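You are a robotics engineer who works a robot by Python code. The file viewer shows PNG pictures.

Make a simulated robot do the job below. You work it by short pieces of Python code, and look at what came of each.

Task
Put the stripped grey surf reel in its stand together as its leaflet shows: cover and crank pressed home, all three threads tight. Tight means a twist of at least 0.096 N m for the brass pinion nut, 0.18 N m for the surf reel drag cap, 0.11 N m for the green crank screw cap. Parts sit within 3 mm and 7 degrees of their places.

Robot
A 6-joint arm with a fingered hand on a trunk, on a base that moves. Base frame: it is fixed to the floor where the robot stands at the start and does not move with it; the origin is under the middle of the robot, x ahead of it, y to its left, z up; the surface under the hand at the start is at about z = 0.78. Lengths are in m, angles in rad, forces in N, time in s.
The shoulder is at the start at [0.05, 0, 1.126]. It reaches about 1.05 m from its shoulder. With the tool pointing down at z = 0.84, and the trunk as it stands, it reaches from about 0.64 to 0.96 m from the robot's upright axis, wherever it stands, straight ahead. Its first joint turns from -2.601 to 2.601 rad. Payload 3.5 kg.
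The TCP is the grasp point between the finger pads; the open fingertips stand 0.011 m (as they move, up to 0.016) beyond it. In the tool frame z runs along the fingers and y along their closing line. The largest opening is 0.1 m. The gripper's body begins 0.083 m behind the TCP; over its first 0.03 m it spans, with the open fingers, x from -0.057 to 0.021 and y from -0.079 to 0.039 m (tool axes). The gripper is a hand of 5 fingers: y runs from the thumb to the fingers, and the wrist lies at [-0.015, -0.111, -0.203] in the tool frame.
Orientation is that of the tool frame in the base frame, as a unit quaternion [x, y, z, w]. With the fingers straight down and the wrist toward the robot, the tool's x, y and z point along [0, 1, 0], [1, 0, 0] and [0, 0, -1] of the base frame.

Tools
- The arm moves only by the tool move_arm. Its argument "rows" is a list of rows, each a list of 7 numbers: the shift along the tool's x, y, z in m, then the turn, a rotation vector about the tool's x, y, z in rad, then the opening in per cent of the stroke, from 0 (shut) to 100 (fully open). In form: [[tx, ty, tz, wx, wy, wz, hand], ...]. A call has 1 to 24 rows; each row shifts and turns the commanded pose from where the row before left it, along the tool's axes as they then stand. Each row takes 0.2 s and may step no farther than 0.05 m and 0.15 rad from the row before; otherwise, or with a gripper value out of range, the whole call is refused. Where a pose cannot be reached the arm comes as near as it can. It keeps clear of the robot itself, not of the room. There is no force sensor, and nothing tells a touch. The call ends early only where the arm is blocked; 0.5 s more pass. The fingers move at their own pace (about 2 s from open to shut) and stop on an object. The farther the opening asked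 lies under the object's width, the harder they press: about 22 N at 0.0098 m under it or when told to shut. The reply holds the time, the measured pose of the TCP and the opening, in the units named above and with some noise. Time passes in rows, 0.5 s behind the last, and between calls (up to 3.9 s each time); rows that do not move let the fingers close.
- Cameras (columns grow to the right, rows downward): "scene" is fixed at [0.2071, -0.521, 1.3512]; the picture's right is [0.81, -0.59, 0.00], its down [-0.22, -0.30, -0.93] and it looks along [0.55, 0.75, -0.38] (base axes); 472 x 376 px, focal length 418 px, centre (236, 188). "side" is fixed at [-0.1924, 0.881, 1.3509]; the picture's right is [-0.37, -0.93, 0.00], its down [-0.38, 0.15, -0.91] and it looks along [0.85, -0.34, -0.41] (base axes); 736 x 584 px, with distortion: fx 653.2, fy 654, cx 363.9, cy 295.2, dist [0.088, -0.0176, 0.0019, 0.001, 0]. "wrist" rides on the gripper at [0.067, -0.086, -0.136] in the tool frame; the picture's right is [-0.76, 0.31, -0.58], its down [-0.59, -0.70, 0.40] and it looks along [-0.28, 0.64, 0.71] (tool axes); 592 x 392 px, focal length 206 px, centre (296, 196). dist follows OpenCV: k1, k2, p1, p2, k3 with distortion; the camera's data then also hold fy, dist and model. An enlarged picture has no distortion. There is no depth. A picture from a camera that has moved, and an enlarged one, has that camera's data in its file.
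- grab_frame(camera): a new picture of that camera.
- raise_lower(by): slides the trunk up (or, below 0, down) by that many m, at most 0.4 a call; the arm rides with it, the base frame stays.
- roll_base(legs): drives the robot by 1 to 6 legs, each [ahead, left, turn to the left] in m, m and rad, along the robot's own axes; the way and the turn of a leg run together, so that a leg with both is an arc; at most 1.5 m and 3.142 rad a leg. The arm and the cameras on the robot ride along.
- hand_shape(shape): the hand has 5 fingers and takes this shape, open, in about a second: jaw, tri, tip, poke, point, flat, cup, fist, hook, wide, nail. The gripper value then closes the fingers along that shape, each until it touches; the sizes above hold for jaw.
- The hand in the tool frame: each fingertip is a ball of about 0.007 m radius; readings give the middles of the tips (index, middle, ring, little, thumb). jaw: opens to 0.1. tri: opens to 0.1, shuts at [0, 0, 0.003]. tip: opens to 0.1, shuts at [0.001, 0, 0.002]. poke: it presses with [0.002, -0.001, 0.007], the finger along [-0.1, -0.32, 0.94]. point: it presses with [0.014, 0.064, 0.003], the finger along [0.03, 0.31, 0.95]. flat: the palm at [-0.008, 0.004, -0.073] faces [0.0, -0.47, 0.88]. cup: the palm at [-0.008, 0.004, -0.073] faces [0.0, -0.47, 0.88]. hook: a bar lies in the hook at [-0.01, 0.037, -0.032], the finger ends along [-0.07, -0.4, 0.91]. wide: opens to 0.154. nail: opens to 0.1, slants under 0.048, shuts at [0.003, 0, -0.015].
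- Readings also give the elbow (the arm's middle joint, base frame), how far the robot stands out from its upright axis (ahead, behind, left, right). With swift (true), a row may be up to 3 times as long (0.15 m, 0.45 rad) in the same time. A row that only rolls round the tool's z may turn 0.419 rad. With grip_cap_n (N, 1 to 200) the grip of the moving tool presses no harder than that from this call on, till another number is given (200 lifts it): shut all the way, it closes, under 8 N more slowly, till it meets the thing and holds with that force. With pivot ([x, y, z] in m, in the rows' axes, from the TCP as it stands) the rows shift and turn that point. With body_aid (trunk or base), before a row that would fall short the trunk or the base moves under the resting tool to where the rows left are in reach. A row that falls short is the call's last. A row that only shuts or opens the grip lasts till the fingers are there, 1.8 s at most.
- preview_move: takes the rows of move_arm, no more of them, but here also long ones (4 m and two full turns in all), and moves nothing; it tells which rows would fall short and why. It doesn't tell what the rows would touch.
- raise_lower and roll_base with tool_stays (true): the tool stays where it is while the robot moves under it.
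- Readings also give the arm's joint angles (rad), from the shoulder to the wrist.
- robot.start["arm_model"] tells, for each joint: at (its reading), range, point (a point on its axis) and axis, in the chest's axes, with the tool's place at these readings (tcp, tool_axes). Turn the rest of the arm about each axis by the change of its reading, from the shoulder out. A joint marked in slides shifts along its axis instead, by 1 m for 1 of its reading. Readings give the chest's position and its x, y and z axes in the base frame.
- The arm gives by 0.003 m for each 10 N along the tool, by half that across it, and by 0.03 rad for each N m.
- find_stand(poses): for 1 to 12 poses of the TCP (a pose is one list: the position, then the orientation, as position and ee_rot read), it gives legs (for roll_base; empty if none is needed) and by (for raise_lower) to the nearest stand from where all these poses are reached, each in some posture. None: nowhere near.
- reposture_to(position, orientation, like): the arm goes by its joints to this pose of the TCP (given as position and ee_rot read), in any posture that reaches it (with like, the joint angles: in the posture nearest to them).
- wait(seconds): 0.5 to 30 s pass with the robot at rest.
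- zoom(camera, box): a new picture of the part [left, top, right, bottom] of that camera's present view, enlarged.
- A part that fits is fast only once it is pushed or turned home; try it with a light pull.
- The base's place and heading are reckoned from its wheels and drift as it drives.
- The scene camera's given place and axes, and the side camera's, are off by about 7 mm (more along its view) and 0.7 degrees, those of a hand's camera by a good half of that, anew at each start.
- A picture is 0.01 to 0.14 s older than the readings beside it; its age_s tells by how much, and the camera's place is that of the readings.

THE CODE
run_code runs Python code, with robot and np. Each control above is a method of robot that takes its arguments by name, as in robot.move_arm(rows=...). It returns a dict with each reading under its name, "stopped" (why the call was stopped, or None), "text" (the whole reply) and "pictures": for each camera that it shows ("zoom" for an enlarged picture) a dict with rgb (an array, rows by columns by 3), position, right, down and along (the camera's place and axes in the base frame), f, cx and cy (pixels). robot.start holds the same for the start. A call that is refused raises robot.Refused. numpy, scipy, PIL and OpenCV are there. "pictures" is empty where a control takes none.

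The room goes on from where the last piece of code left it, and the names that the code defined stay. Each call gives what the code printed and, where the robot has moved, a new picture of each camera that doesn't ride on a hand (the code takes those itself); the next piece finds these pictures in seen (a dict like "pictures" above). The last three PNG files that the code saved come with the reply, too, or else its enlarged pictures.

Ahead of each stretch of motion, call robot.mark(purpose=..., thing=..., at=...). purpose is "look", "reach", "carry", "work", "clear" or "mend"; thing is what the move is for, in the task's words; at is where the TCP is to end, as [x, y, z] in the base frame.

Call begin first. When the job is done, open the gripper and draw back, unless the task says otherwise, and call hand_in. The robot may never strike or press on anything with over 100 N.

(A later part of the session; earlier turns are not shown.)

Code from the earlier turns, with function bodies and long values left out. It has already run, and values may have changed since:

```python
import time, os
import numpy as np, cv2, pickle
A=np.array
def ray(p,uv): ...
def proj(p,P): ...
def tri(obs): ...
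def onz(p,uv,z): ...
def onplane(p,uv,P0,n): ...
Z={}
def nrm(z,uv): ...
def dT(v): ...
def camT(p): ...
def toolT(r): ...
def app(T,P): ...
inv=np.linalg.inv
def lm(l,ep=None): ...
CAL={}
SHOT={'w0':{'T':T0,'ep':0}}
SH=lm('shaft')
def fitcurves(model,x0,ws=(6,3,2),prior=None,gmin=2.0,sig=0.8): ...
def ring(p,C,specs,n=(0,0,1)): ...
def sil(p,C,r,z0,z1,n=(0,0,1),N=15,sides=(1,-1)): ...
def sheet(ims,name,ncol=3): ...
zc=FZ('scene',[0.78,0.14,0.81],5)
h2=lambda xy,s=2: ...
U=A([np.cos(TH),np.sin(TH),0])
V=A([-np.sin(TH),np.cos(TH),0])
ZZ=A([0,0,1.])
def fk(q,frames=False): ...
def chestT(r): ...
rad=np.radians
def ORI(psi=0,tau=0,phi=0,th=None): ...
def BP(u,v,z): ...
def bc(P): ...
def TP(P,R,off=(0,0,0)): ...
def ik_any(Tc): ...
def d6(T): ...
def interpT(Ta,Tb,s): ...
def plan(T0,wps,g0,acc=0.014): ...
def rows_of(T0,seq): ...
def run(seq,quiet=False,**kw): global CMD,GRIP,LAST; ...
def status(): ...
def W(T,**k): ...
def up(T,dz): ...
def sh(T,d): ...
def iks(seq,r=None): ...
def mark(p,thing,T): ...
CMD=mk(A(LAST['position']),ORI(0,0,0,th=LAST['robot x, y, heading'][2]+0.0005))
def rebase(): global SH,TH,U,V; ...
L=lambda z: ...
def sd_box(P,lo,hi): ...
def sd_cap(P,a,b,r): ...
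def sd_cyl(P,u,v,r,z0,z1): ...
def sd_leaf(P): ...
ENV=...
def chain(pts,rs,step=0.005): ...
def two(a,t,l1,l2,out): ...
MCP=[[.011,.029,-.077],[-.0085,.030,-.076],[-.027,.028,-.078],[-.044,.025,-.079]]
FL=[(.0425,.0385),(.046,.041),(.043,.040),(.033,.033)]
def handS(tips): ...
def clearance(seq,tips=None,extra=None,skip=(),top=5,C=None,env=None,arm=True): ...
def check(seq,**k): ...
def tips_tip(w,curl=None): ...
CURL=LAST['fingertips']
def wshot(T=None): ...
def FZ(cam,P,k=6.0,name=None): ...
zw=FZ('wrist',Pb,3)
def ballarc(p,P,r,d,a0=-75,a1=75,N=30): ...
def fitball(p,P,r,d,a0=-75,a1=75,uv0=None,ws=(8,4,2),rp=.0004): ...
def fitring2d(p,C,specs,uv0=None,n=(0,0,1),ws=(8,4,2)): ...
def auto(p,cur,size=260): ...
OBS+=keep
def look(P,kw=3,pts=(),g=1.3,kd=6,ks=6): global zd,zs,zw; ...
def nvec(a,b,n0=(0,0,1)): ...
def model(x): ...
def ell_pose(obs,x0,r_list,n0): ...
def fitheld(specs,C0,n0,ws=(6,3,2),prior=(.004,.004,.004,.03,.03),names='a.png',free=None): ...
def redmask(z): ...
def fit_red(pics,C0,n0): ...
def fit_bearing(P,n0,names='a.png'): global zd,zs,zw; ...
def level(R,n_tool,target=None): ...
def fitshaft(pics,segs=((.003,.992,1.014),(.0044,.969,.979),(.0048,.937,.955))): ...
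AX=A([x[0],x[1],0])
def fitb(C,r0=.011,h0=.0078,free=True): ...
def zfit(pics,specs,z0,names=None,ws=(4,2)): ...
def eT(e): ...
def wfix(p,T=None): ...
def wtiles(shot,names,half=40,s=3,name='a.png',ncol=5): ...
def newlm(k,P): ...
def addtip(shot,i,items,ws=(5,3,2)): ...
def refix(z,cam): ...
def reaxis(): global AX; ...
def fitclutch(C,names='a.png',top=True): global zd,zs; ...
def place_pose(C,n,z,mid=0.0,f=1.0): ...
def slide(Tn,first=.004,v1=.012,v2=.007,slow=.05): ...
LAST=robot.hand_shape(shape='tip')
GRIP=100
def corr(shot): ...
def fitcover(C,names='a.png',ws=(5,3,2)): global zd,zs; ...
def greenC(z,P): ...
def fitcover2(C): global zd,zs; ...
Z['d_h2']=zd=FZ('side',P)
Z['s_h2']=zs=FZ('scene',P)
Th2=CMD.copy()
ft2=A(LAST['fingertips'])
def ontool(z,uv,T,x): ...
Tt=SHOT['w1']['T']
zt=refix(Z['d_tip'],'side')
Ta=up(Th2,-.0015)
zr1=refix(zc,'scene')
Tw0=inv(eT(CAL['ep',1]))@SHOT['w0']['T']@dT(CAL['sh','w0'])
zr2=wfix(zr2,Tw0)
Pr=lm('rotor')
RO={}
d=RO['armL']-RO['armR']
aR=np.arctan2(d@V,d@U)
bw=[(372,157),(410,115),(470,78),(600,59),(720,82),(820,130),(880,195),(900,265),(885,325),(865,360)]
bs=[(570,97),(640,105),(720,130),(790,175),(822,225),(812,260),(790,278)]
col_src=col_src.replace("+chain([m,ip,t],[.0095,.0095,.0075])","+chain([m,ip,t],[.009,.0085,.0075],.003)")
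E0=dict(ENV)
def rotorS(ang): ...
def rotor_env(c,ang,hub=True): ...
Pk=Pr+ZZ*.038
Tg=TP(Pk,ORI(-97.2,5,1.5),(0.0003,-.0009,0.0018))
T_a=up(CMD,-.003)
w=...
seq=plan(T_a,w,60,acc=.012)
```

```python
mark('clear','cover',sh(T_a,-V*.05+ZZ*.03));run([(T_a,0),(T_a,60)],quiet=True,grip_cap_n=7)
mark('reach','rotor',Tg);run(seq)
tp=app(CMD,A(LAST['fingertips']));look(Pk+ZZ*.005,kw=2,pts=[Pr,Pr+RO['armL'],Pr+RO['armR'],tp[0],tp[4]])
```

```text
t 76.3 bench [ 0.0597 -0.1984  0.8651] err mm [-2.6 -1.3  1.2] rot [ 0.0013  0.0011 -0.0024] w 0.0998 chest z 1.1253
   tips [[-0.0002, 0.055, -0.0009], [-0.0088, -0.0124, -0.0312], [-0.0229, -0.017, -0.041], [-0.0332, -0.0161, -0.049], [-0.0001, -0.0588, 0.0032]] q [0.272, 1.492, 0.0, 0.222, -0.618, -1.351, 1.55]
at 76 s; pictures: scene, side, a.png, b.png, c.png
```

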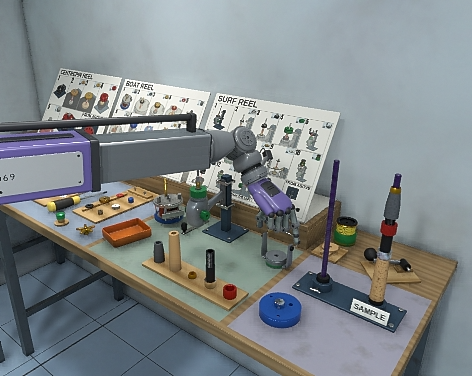

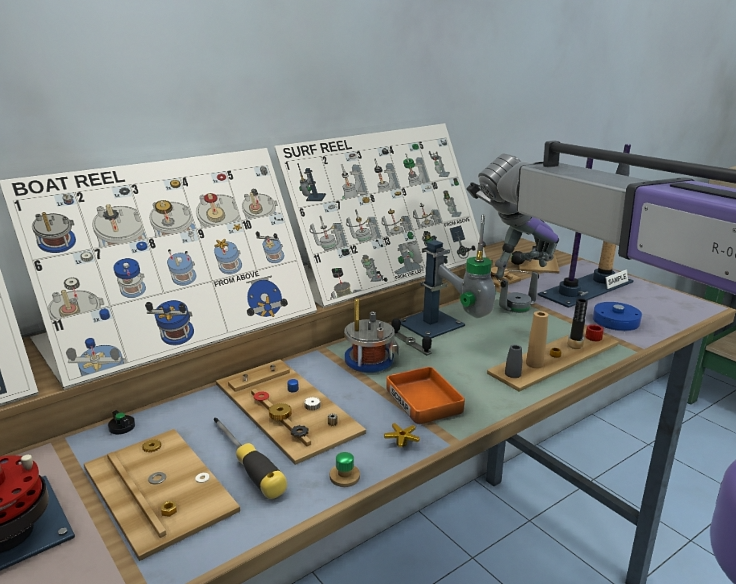

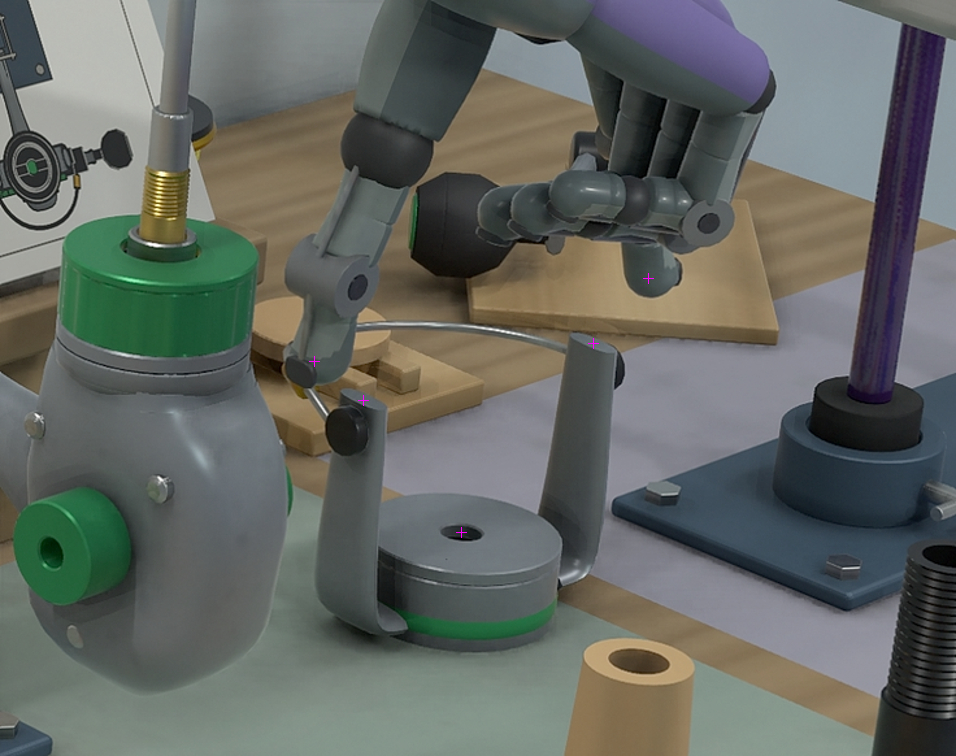

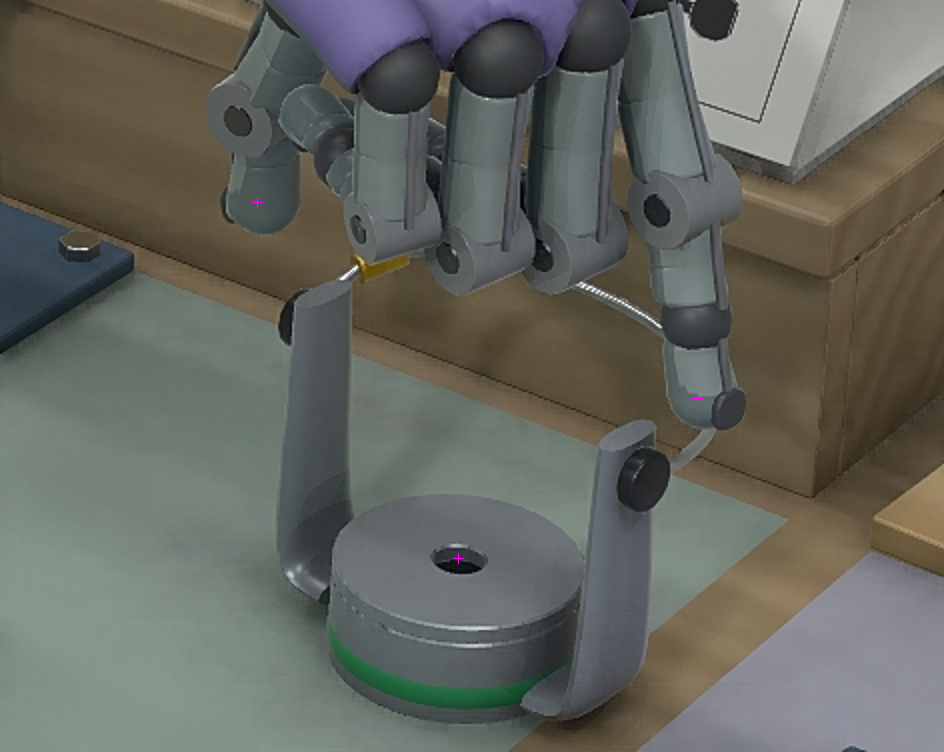

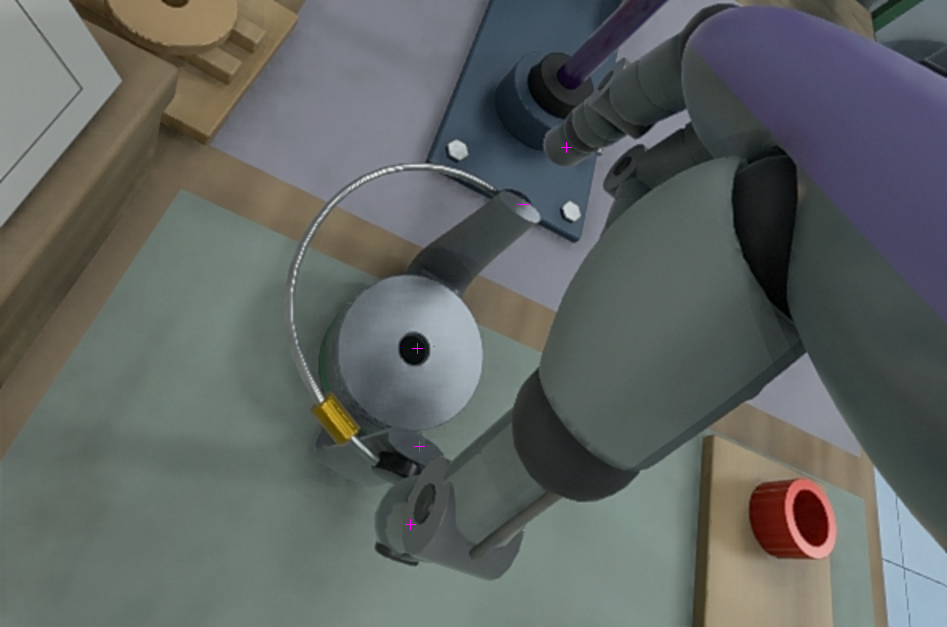

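```python
SHOT['w6']={'T':CMD.copy(),'ep':1}
ims=addtip('w6',0,[('side',zd,-ZZ+V*.3,(-60,60),h2((651,272),1.3)),('scene',zs,-ZZ+V*.3-U*.3,(-40,40),h2((699,394)))],ws=(3,2))
c1,_,cur=fitball(zs,tp[4],.0076,-ZZ-V*.5,-50,60,uv0=h2((264,200)),ws=(3,2),rp=.0002);ims.append(auto(zs,cur))
c2,_,cur=fitball(zd,tp[4],.0076,-ZZ*.6-V-U,-40,40,uv0=h2((322,355),1.3),ws=(3,2),rp=.0002);ims.append(auto(zd,cur));sheet(ims,'a.png',4)
Pth,e=tri([(zs,c1),(zd,c2)]);Pi,e2=tri([({**zd,'f':1,'cx':0,'cy':0},OBS[-2][3]),({**zs,'f':1,'cx':0,'cy':0},OBS[-1][3])])
print('thumb',bc(Pth),e,'pred',bc(tp[4]));print('index',bc(Pi),e2,'pred',bc(tp[0]))
eA=(RO['armL']-RO['armR']);eA[2]=0;eA/=np.linalg.norm(eA);eB=np.cross(eA,ZZ)
kL=onplane(zd,h2((345,431),1.3),Pr,eB);kR=onplane(zs,h2((646,479)),Pr,eB);print('knobs',(kL-Pr)@eA,(kL-Pr)[2],(kR-Pr)@eA,(kR-Pr)[2])
for n_,P in(('thumb',Pth),('index',Pi)): print(n_,'along',(P-Pr)@eA,'across',(P-Pr)@eB,'h',(P-Pr)[2])
OBS.append(('wrist','w6','rotor',nrm(zw,h2((414,348),1.6)),.7/zw['f']));OBS.append(('wrist','w6','bolt2',nrm(zw,h2((457,149),1.6)),.7/zw['f']));OBS.append(('wrist','w6','bolt1',nrm(zw,h2((570,210),1.6)),.7/zw['f']))
```

```text
side tip px off [ 2.2234 -5.0341]
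scene tip px off [ 2.3373 -2.5693]
thumb [ 0.0694 -0.1413  0.8645] [0.00015749504308625997, 0.00015749504308628571] pred [ 0.0699 -0.1395  0.8623]
index [ 0.0555 -0.2534  0.8649] [7.497722783384521e-05, 7.497722783380182e-05] pred [ 0.0555 -0.2524  0.8634]
knobs 0.04483467215669871 0.03824372684493238 -0.04500652666743676 0.03827154156381918
thumb along 0.05609524912191726 across -0.0006742153449168621 h 0.06232925371393683
index along -0.05687531480804767 across -0.0005219500630082543 h 0.06274196102851137
at 76 s; pictures: a.png
```

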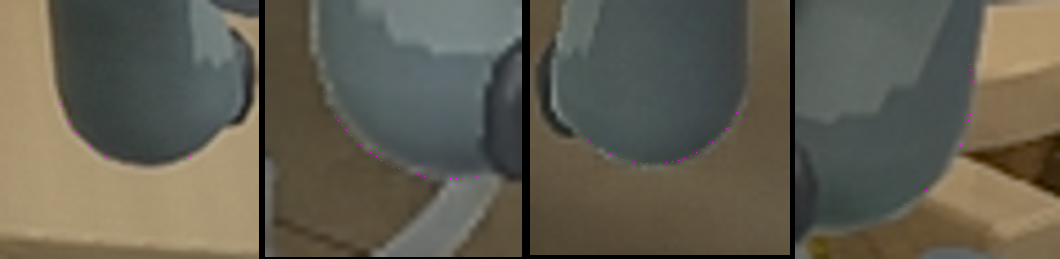

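```python
Tg=sh(CMD,eA*.0007+eB*.0006-ZZ*.0242)
seq=plan(CMD,[W(up(Tg,.016),v=.01,b=.004),W(Tg,v=.006)],GRIP,acc=.008)+[(Tg,100),(Tg,0),(Tg,0),(Tg,0)]
run(seq,grip_cap_n=7)
mark('carry','rotor',BP(0,0,.995))
run([(up(CMD,d),0) for d in (.003,.009,.017,.025)])
look(Pr+ZZ*.045,kw=2)
```

```text
t 79.2 bench [ 0.0607 -0.1982  0.8425] err mm [-2.2 -1.5  2.8] rot [-0.0047  0.0006 -0.0006] w 0.0914 chest z 1.1253
   tips [[0.001, 0.0516, 0.001], [-0.0074, -0.0154, -0.0451], [-0.0228, -0.0195, -0.0512], [-0.0313, -0.0183, -0.0602], [0.0001, -0.0532, 0.0036]] q [0.271, 1.459, 0.0, 0.223, -0.623, -1.325, 1.571]
t 80.5 bench [ 0.0616 -0.1963  0.8671] err mm [-1.9  0.5  2.4] rot [-0.0006 -0.001  -0.0005] w 0.0912 chest z 1.1253
   tips [[0.001, 0.0516, 0.001], [-0.0086, -0.0159, -0.0485], [-0.0232, -0.0201, -0.0552], [-0.0316, -0.0172, -0.063], [0.0007, -0.0531, 0.0028]] q [0.271, 1.494, 0.0, 0.222, -0.616, -1.354, 1.55]
at 80 s; pictures: scene, side, a.png, b.png, c.png
```

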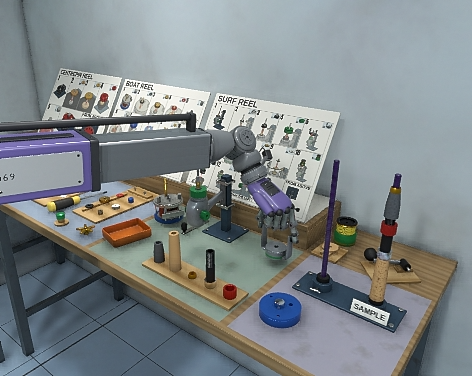

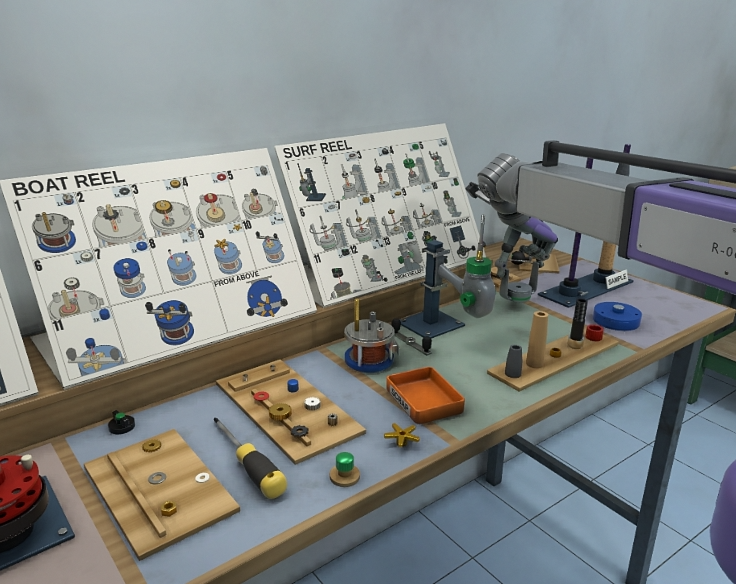

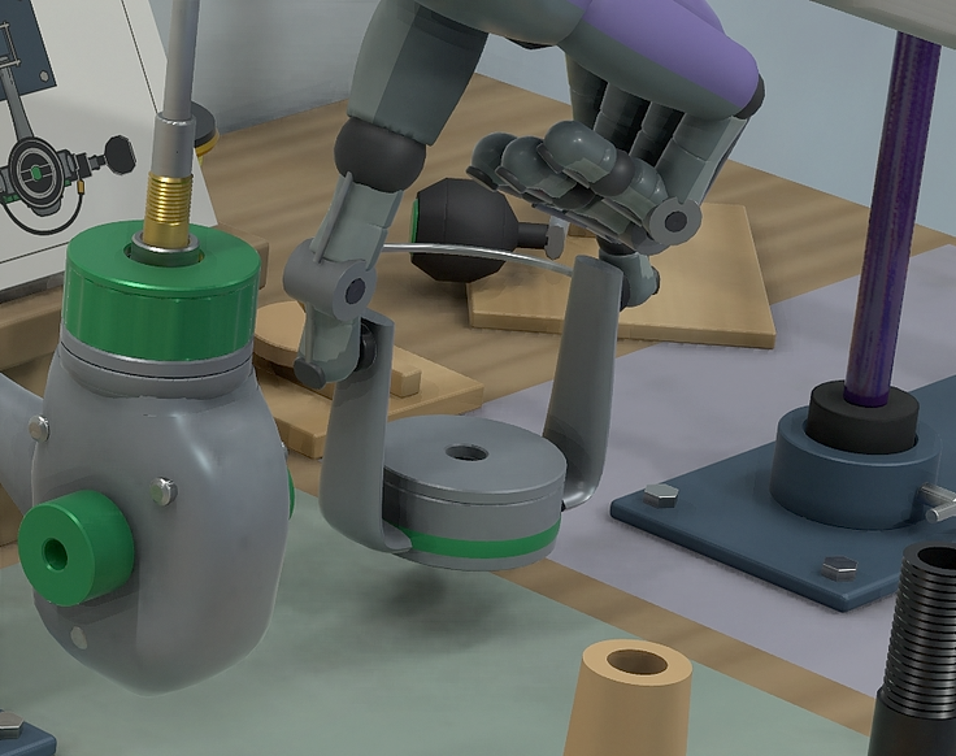

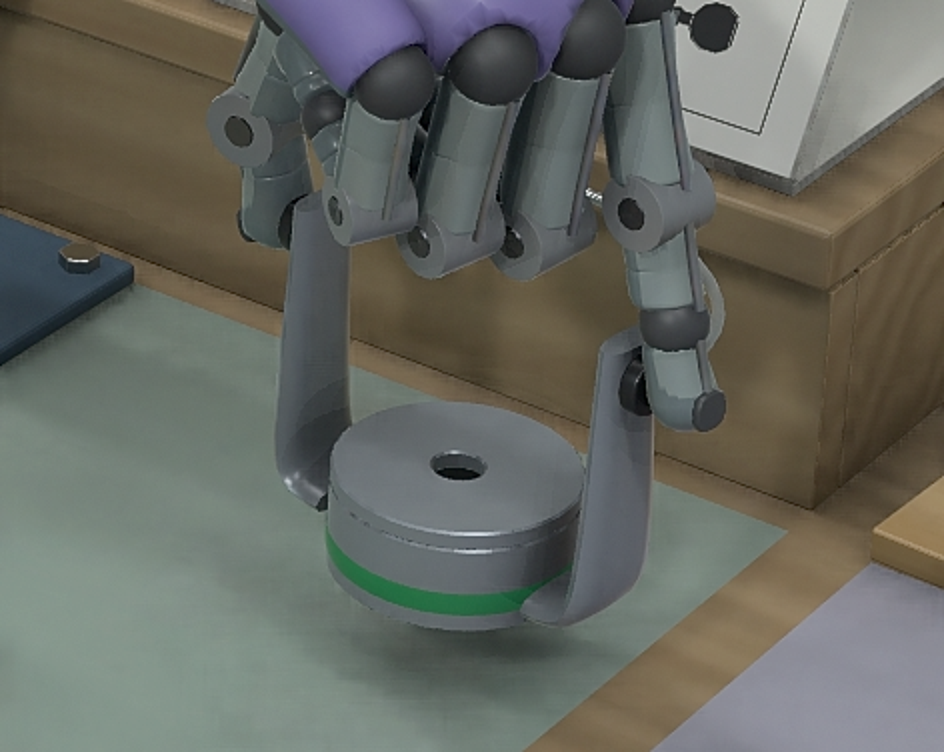

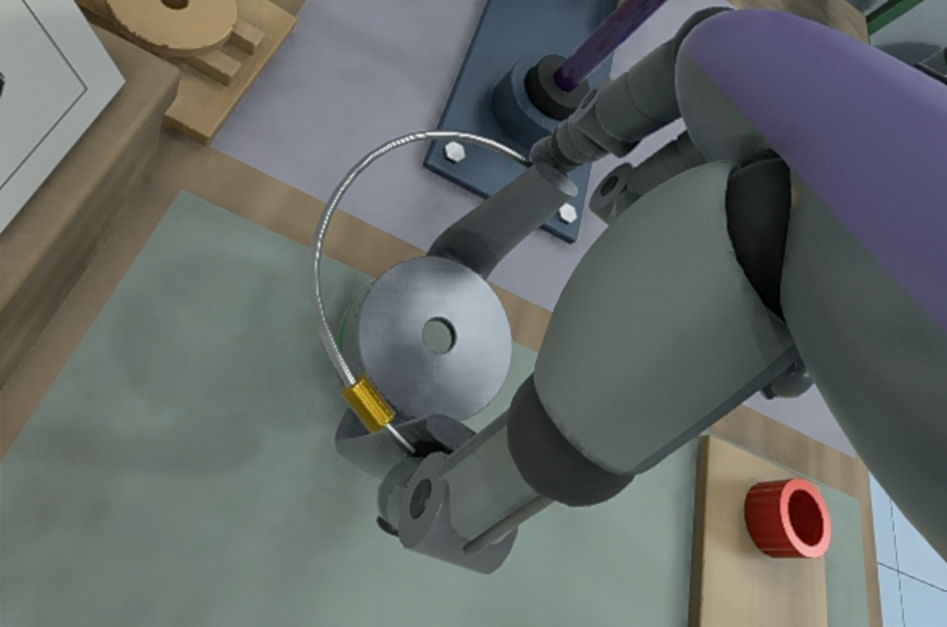

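```python
def fitrotor(C,names='a.png',ws=(5,3,2),cams=None,hole=True):
    global zd,zs
    zd=FZ('side',C);zs=FZ('scene',C)
    def model(x):
        n=nvec(x[3],x[4]);C=x[:3];out=[]
        for z,rg in ((zd,cams[0]),(zs,cams[1])):
            out+=ring(z,C,[(.0253,0,rg[0]),(.0247,-.0225,rg[1])]+([(.0058,0,'all')] if hole else []),n)
            if rg[2]: out+=sil(z,C,.0255,-.003,-.015,n,sides=rg[2])
        return out
    x,e=fitcurves(model,[*C,0,0],ws=ws,prior=[.003]*3+[.005,.005]);cur=model(x)
    sheet([auto(z,[c for c in cur if c[0] is z],600) for z in (zd,zs)],names);C=x[:3];n=nvec(x[3],x[4]);o=(C-n*.002-AX)*1000
    print(bc(C),'n',n@U,n@V,e,'off mm',(o@U).round(2),(o@V).round(2));return C,n
C0,e=tri([(zd,h2((466,452),1.3)),(zs,h2((459,465)))])
C,n=fitrotor(C0,cams=(([(100,230)],[(-30,80)],(1,)),([(120,260)],[(-85,10)],(-1,))))
Ct=app(inv(CMD),C);nt=CMD[:3,:3].T@n;print(Ct,nt)
Rp=level(ORI(72,5,1.5),nt);Tp=TP(A([AX[0],AX[1],SH[2]+.0225+.006]),Rp,Ct)
S=rotorS(-7.2);held=np.c_[app(inv(CMD),C+S[:,:1]*U+S[:,1:2]*V+S[:,2:3]*ZZ),S[:,3]];held=np.r_[held,[[*(Ct+CMD[:3,:3].T@(A([np.cos(a),np.sin(a),0])*.015-ZZ*.012)),.0115] for a in np.arange(0,6.28,.5)]]
ENV.pop('rotor')
w=[W(TP(BP(.045,-.185,.94),ORI(-55,5,1.5),Ct),b=.06,v=.049),W(TP(BP(.015,-.12,1.065),ORI(10,5,1.5),Ct),b=.06,v=.049),W(up(Tp,.015),b=.015,v=.049),W(Tp,v=.012)]
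seq=plan(CMD,w,GRIP,acc=.016);check(seq,extra=held,top=6)
```

```text
[ 0.0626 -0.1951  0.8262] n -0.02572734762997477 -0.005947409031755953 0.46311734112215863 off mm 62.79 -195.12
[-0.0042 -0.0011  0.0383] [ 0.0624 -0.017  -0.9979]
23 rows; margin 0.17 dq max [0.02 0.03 0.   0.02 0.11 0.07 0.18] end q [ 0.32  1.83  0.    0.2   0.65 -1.83 -1.38]
  clear [('held', 'shaft', 8.0, 22), ('held', 'table', 29.0, 0), ('arm', 'shaft', 37.2, 0), ('wrist', 'shaft', 51.9, 0), ('held', 'shelf', 55.4, 0), ('held', 'leaf', 63.0, 0)]
at 80 s; pictures: a.png
```

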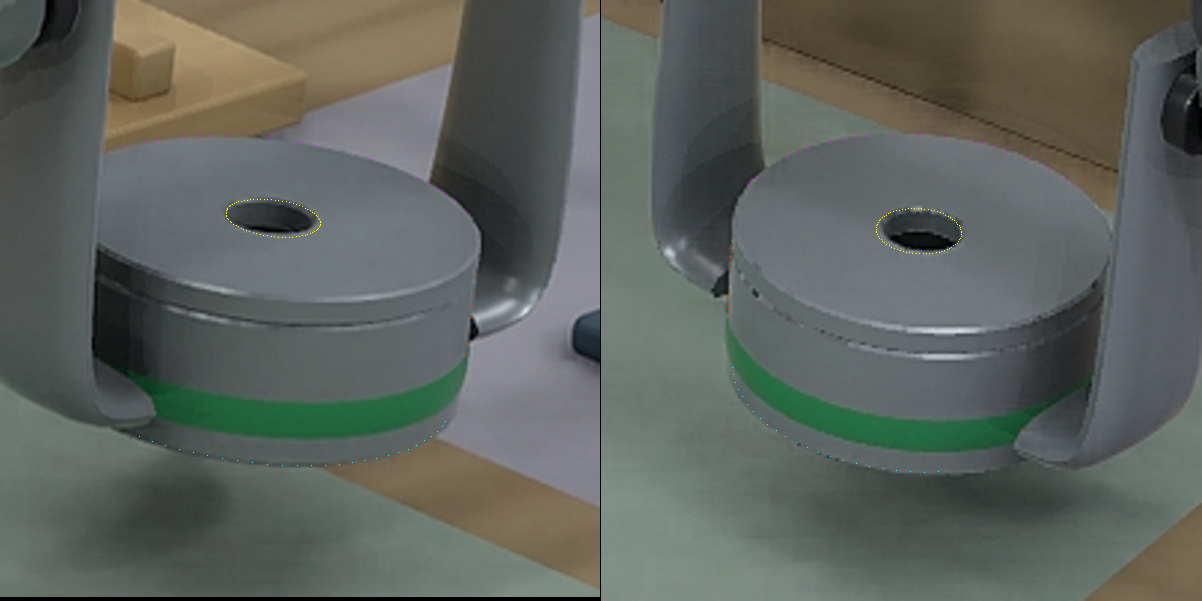

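```python
run(seq);C=app(CMD,Ct);print(bc(C));look(C,kw=3,pts=[C,SH])
```

```text
t 84.6 bench [ 0.0047 -0.0512  1.1096] err mm [ 20.4 -49.8  13.7] rot [-0.0014  0.0114 -0.4824] w 0.0907 chest z 1.1253
   tips [[0.0003, 0.052, -0.0002], [-0.0086, -0.0159, -0.0485], [-0.0218, -0.0192, -0.0563], [-0.0316, -0.0172, -0.063], [0.0007, -0.0531, 0.0028]] q [0.4, 1.861, 0.0, 0.18, 0.599, -1.637, -1.038]
[-0.0001  0.      1.0574]
at 85 s; pictures: scene, side, a.png, b.png, c.png
```

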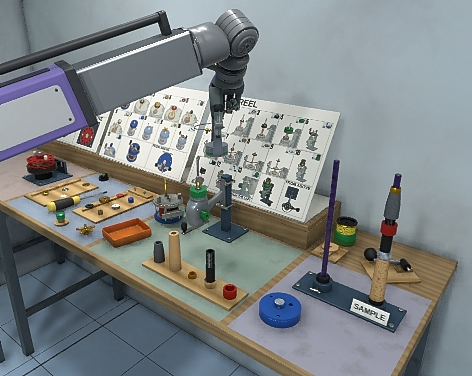

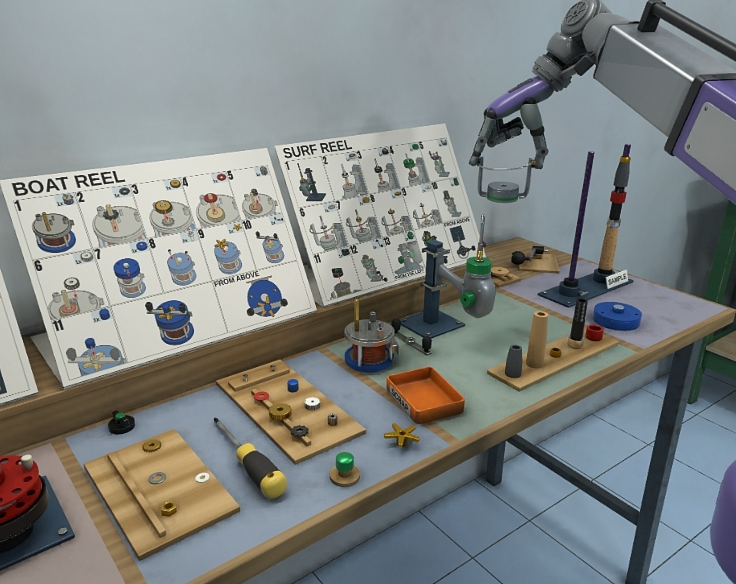

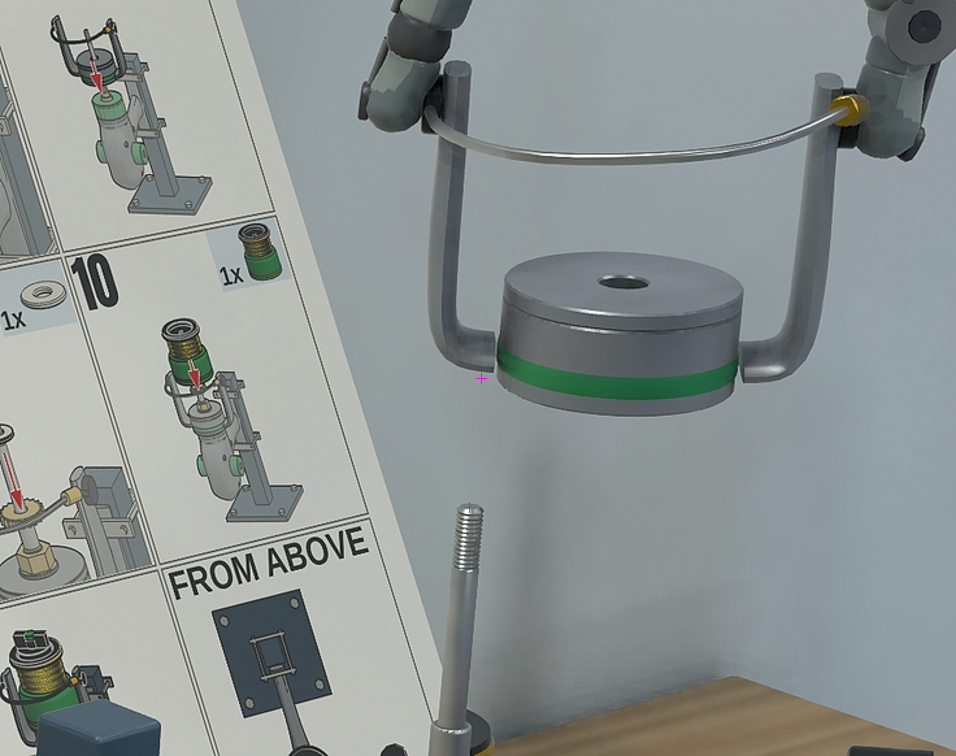

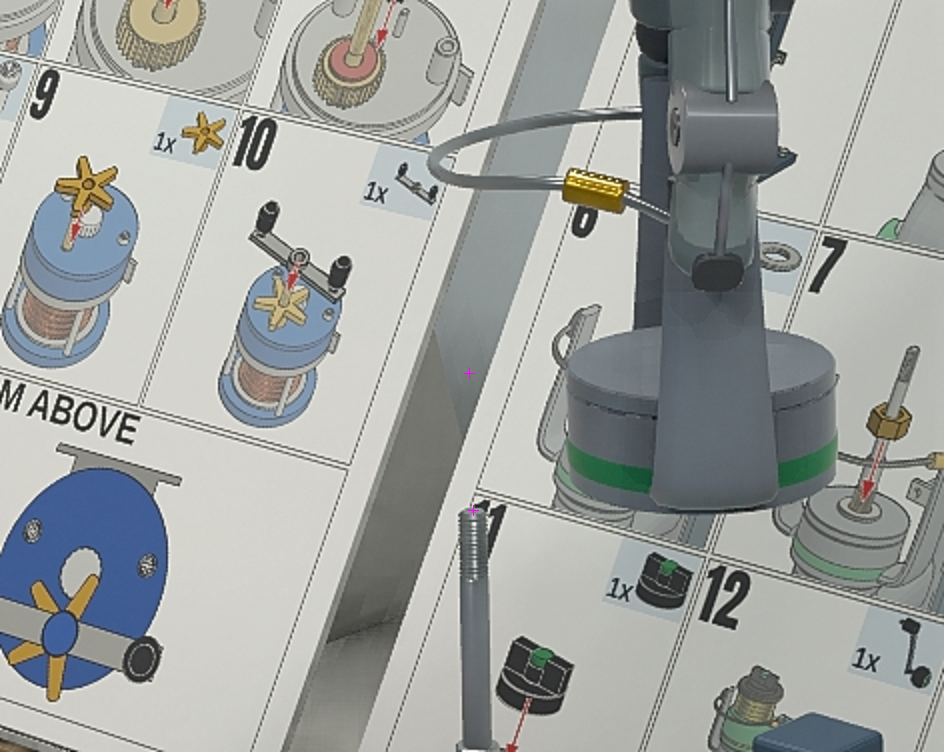

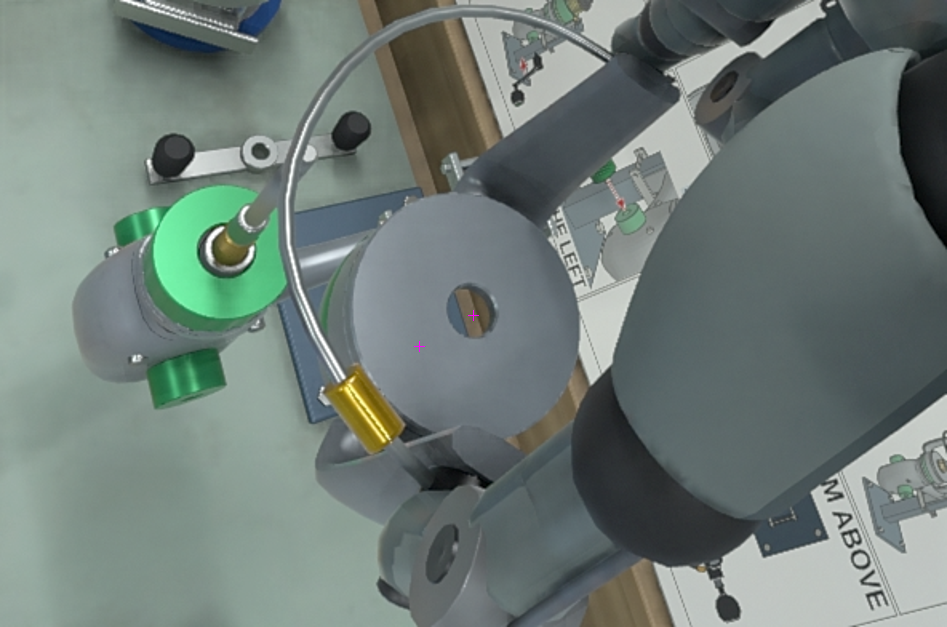

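```python
print(LAST['text']);print({k:v for k,v in LAST.items() if k not in('text','pictures')}.keys())
T=toolT(LAST)
for i,(Ti_,g) in enumerate(seq): print(i,np.round(d6(inv(Ti_)@T),4))
```

```text
clock: 84.6
position: [0.7264, 0.2575, 1.1096]
ee_rot: [0.256, 0.966, -0.001, -0.038]
grip_width: 0.0907
shape: tip
fingertips: [[0.0003, 0.052, -0.0002], [-0.0086, -0.0159, -0.0485], [-0.0218, -0.0192, -0.0563], [-0.0316, -0.0172, -0.063], [0.0007, -0.0531, 0.0028]]
joint angles: [0.4, 1.861, 0.0, 0.18, 0.599, -1.637, -1.038]
elbow: [0.6016, 0.1611, 1.285]
out of reach, approached as far as the arm can: row 19 (row 19: the arm would meet the robot's body; short by 0.013 m and 0.122 rad)
joints allow a turn about the tool's z of: [2.618, 0.0]
trunk travel left (down, up): [-0.621, 0.089]
robot x, y, heading: [0.0257, 0.2123, 0.28]
stands out: [0.753, 0.349, 0.315, 0.31]
chest position: [0.0244, 0.2133, 1.1253]
chest axes: [[0.9611, 0.2762, -0.0009], [-0.2762, 0.9611, -0.0001], [0.0008, 0.0004, 1.0]]
dict_keys(['stopped', 'clock', 'position', 'ee_rot', 'grip_width', 'shape', 'fingertips', 'joint angles', 'elbow', 'out of reach, approached as far as the arm can', "joints allow a turn about the tool's z of", 'trunk travel left (down, up)', 'robot x, y, heading', 'stands out', 'chest position', 'chest axes'])
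0 [-0.0484 -0.1464 -0.2397  0.1922 -0.0641 -2.4199]
1 [-0.035  -0.1503 -0.2246  0.1849 -0.0626 -2.3312]
2 [-0.0145 -0.1533 -0.202   0.1739 -0.0603 -2.1979]
3 [ 0.0077 -0.1528 -0.1776  0.162  -0.0577 -2.0533]
4 [ 0.0292 -0.1485 -0.1533  0.1501 -0.0551 -1.9088]
5 [ 0.0489 -0.1395 -0.1306  0.1383 -0.0524 -1.7642]
6 [ 0.0652 -0.1252 -0.1109  0.1264 -0.0496 -1.6196]
7 [ 0.077  -0.1073 -0.094   0.1146 -0.0467 -1.475 ]
8 [ 0.0847 -0.088  -0.0777  0.1029 -0.0438 -1.3304]
9 [ 0.0886 -0.0685 -0.0619  0.0911 -0.0408 -1.1859]
10 [ 0.0887 -0.0495 -0.0463  0.0793 -0.0378 -1.0413]
11 [ 0.0853 -0.0315 -0.031   0.0676 -0.0347 -0.8967]
12 [ 0.0788 -0.0152 -0.0161  0.0559 -0.0315 -0.7521]
13 [ 0.068  -0.002  -0.0054  0.0448 -0.0275 -0.6075]
14 [ 0.0531  0.0065 -0.0011  0.0345 -0.0221 -0.4629]
15 [ 0.0361  0.0092 -0.0014  0.0249 -0.0158 -0.3182]
16 [ 0.0195  0.0071 -0.0018  0.0153 -0.0094 -0.1736]
17 [ 0.0047  0.0006 -0.0018  0.0057 -0.003  -0.029 ]
18 [-0.0076 -0.0098 -0.0016 -0.0039  0.0033  0.1156]
19 [-0.0165 -0.0235 -0.0009 -0.0136  0.0097  0.2603]
20 [-0.0211 -0.0377 -0.     -0.0221  0.0154  0.388 ]
21 [-0.022  -0.0476 -0.0026 -0.0276  0.019   0.4697]
22 [-0.0213 -0.0492 -0.0142 -0.0283  0.0195  0.4813]
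at 85 s; pictures: none, as the robot has not moved
```

```python
Tr=toolT(LAST);BIAS=A([-.0012,-.0003,.0017])
Tcmd_guess=interpT(seq[17][0],seq[18][0],0.2);print(d6(inv(Tcmd_guess)@Tr),Tr[:3,3]-Tcmd_guess[:3,3])
CMD=Tcmd_guess.copy()
def prev(Ts,T0=None):
    return robot.preview_move(rows=rows_of(CMD if T0 is None else T0,[(T,GRIP) for T in Ts]))
r=prev([TP(BP(0,0,1.0574),ORI(60,5,1.5),Ct)]);print(r['text']);print([k for k in r])
r=prev([TP(BP(0,0,1.0574),ORI(40,5,1.5),Ct),TP(BP(0,0,.96),ORI(40,5,1.5),Ct),TP(BP(0,0,.96),ORI(90,5,1.5),Ct)]);print(r['text'])
```

```text
[ 0.002  -0.0011 -0.0018  0.0038 -0.0018 -0.0001] [-0.0022 -0.      0.002 ]
would fall short: row 1 (row 1: the arm would meet the robot's body; short by 0.054 m and 0.279 rad; no clear posture reaches the last pose from here; it does with the base 0.0 m ahead and -0.2 to the left; it does with the tool turned by [0.262, -0.454, -0.017] rad about the base axes; with body_aid the robot looks for a place from which the rows are in reach)
fingertips at the last pose, as now bent (base frame): [[0.719, 0.359, 1.096], [0.715, 0.292, 1.146], [0.728, 0.285, 1.152], [0.739, 0.285, 1.158], [0.692, 0.257, 1.097]]
['stopped', 'text', 'would fall short', 'fingertips at the last pose, as now bent (base frame)', 'pictures']
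would fall short: row 3 (row 3: the arm would meet the robot's body; short by 0.001 m and 0.663 rad; no clear posture reaches the last pose from here; it does with the base 0.0 m ahead and -0.45 to the left; it does with the tool turned by [0.227, -0.122, -0.017] rad about the base axes; with body_aid the robot looks for a place from which the rows are in reach)
fingertips at the last pose, as now bent (base frame): [[0.691, 0.358, 0.999], [0.721, 0.298, 1.049], [0.736, 0.298, 1.055], [0.746, 0.303, 1.061], [0.719, 0.256, 0.999]]
at 85 s; pictures: scene, side
```

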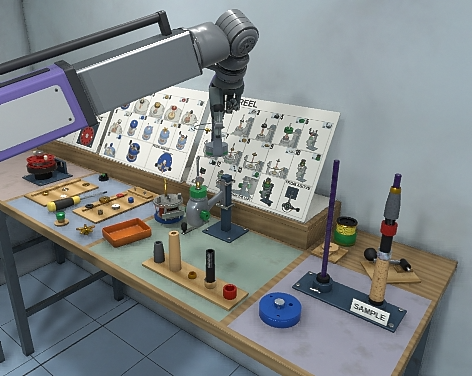

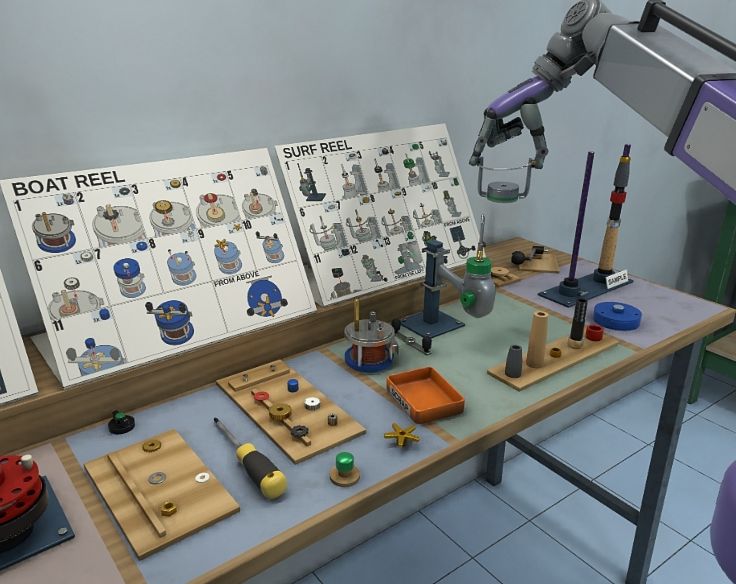

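```python
import re
qc=A(LAST['joint angles']);Cc=chestT(LAST)
def probe(q7,q5=None,q6s=np.arange(-1.2,-2.01,-.05)):
    q=qc.copy();Ts=[];q[5]=-1.0;q[3]=.2;Ts.append(Cc@fk(q))
    for s in(.25,.5,.75,1):
        q[6]=qc[6]+(q7-qc[6])*s
        if q5 is not None: q[4]=qc[4]+(q5-qc[4])*s
        Ts.append(Cc@fk(q))
    for a in q6s: q[5]=a;Ts.append(Cc@fk(q))
    t=prev(Ts)['text'];m=re.search(r'row (\d+) \(row \d+: ([^;]*);',t)
    if not m: return None
    i=int(m.group(1))-6;return (round(q6s[i],2) if i>=0 else 'early',m.group(2)[:40])
t0=time.time()
for q7 in(-2.6,-2.2,-1.8,-1.5,-1.2,-1.0,-.8,-.5,0,.5,1,1.5,2,2.6): print(q7,probe(q7),probe(q7,0.0),round(time.time()-t0))
```

```text
-2.6 None None 1
-2.2 None None 1
-1.8 None None 2
-1.5 None None 4
-1.2 None None 6
-1.0 None None 7
-0.8 (np.float64(-2.0), "the arm would meet the robot's body") None 8
-0.5 None None 9
0 None None 9
0.5 None None 10
1 None None 10
1.5 None None 11
2 None None 12
2.6 None None 12
at 85 s; pictures: scene, side
```

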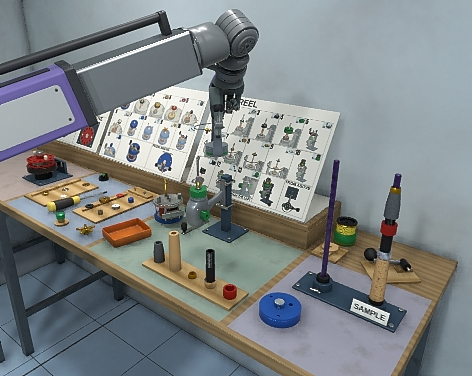

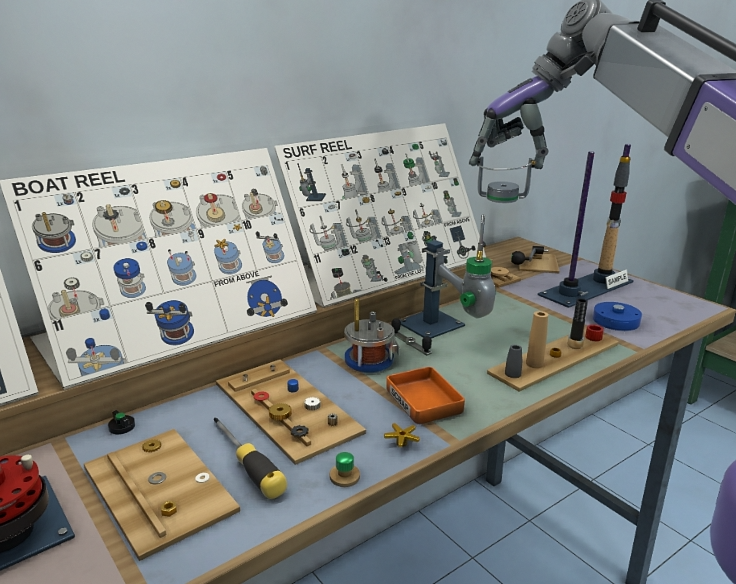

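```python
def probe(q7,q5=None,q6s=np.arange(-1.2,-2.01,-.05),raw=False):
    q=qc.copy();Ts=[];q[5]=-1.0;q[3]=.2;Ts.append(Cc@fk(q))
    for s in(.25,.5,.75,1):
        q[6]=qc[6]+(q7-qc[6])*s
        if q5 is not None: q[4]=qc[4]+(q5-qc[4])*s
        Ts.append(Cc@fk(q))
    for a in q6s: q[5]=a;Ts.append(Cc@fk(q))
    t=prev(Ts)['text'].split('\n')[0]
    if raw: print(t[:300])
    m=re.search(r'\(row (\d+): ([^;]*);',t)
    if not m: return t[:30]
    i=int(m.group(1))-6;return (round(float(q6s[i]),2) if i>=0 else 'early %d'%i,m.group(2)[:40])
probe(-1.2,raw=True)
for q7 in(-2.6,-2.2,-1.8,-1.5,-1.2,-1.0,-.8,-.5,0,.5,1,1.5,2,2.6): print(q7,probe(q7),probe(q7,0.0))
```

```text
would fall short: row 13, 14, 15, 16, 17, 18, 19, 20, 21, 22 (row 13: the arm would meet the robot's body; short by 0.006 m and 0.017 rad; no clear posture reaches the last pose from here; it does with the base 0.0 m ahead and -0.3 to the left; with body_aid the robot looks for a place from which th
-2.6 every row is in reach every row is in reach
-2.2 every row is in reach every row is in reach
-1.8 (-1.8, "the arm would meet the robot's body") (-1.75, "the arm would meet the robot's body")
-1.5 (-1.6, "the arm would meet the robot's body") (-1.6, "the arm would meet the robot's body")
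-1.2 (-1.55, "the arm would meet the robot's body") (-1.6, "the arm would meet the robot's body")
-1.0 (-1.7, "the arm would meet the robot's body") (-1.65, "the arm would meet the robot's body")
-0.8 (-2.0, "the arm would meet the robot's body") (-1.95, "the arm would meet the robot's body")
-0.5 every row is in reach every row is in reach
0 every row is in reach every row is in reach
0.5 every row is in reach every row is in reach
1 every row is in reach every row is in reach
1.5 every row is in reach every row is in reach
2 every row is in reach every row is in reach
2.6 every row is in reach every row is in reach
at 85 s; pictures: scene, side
```

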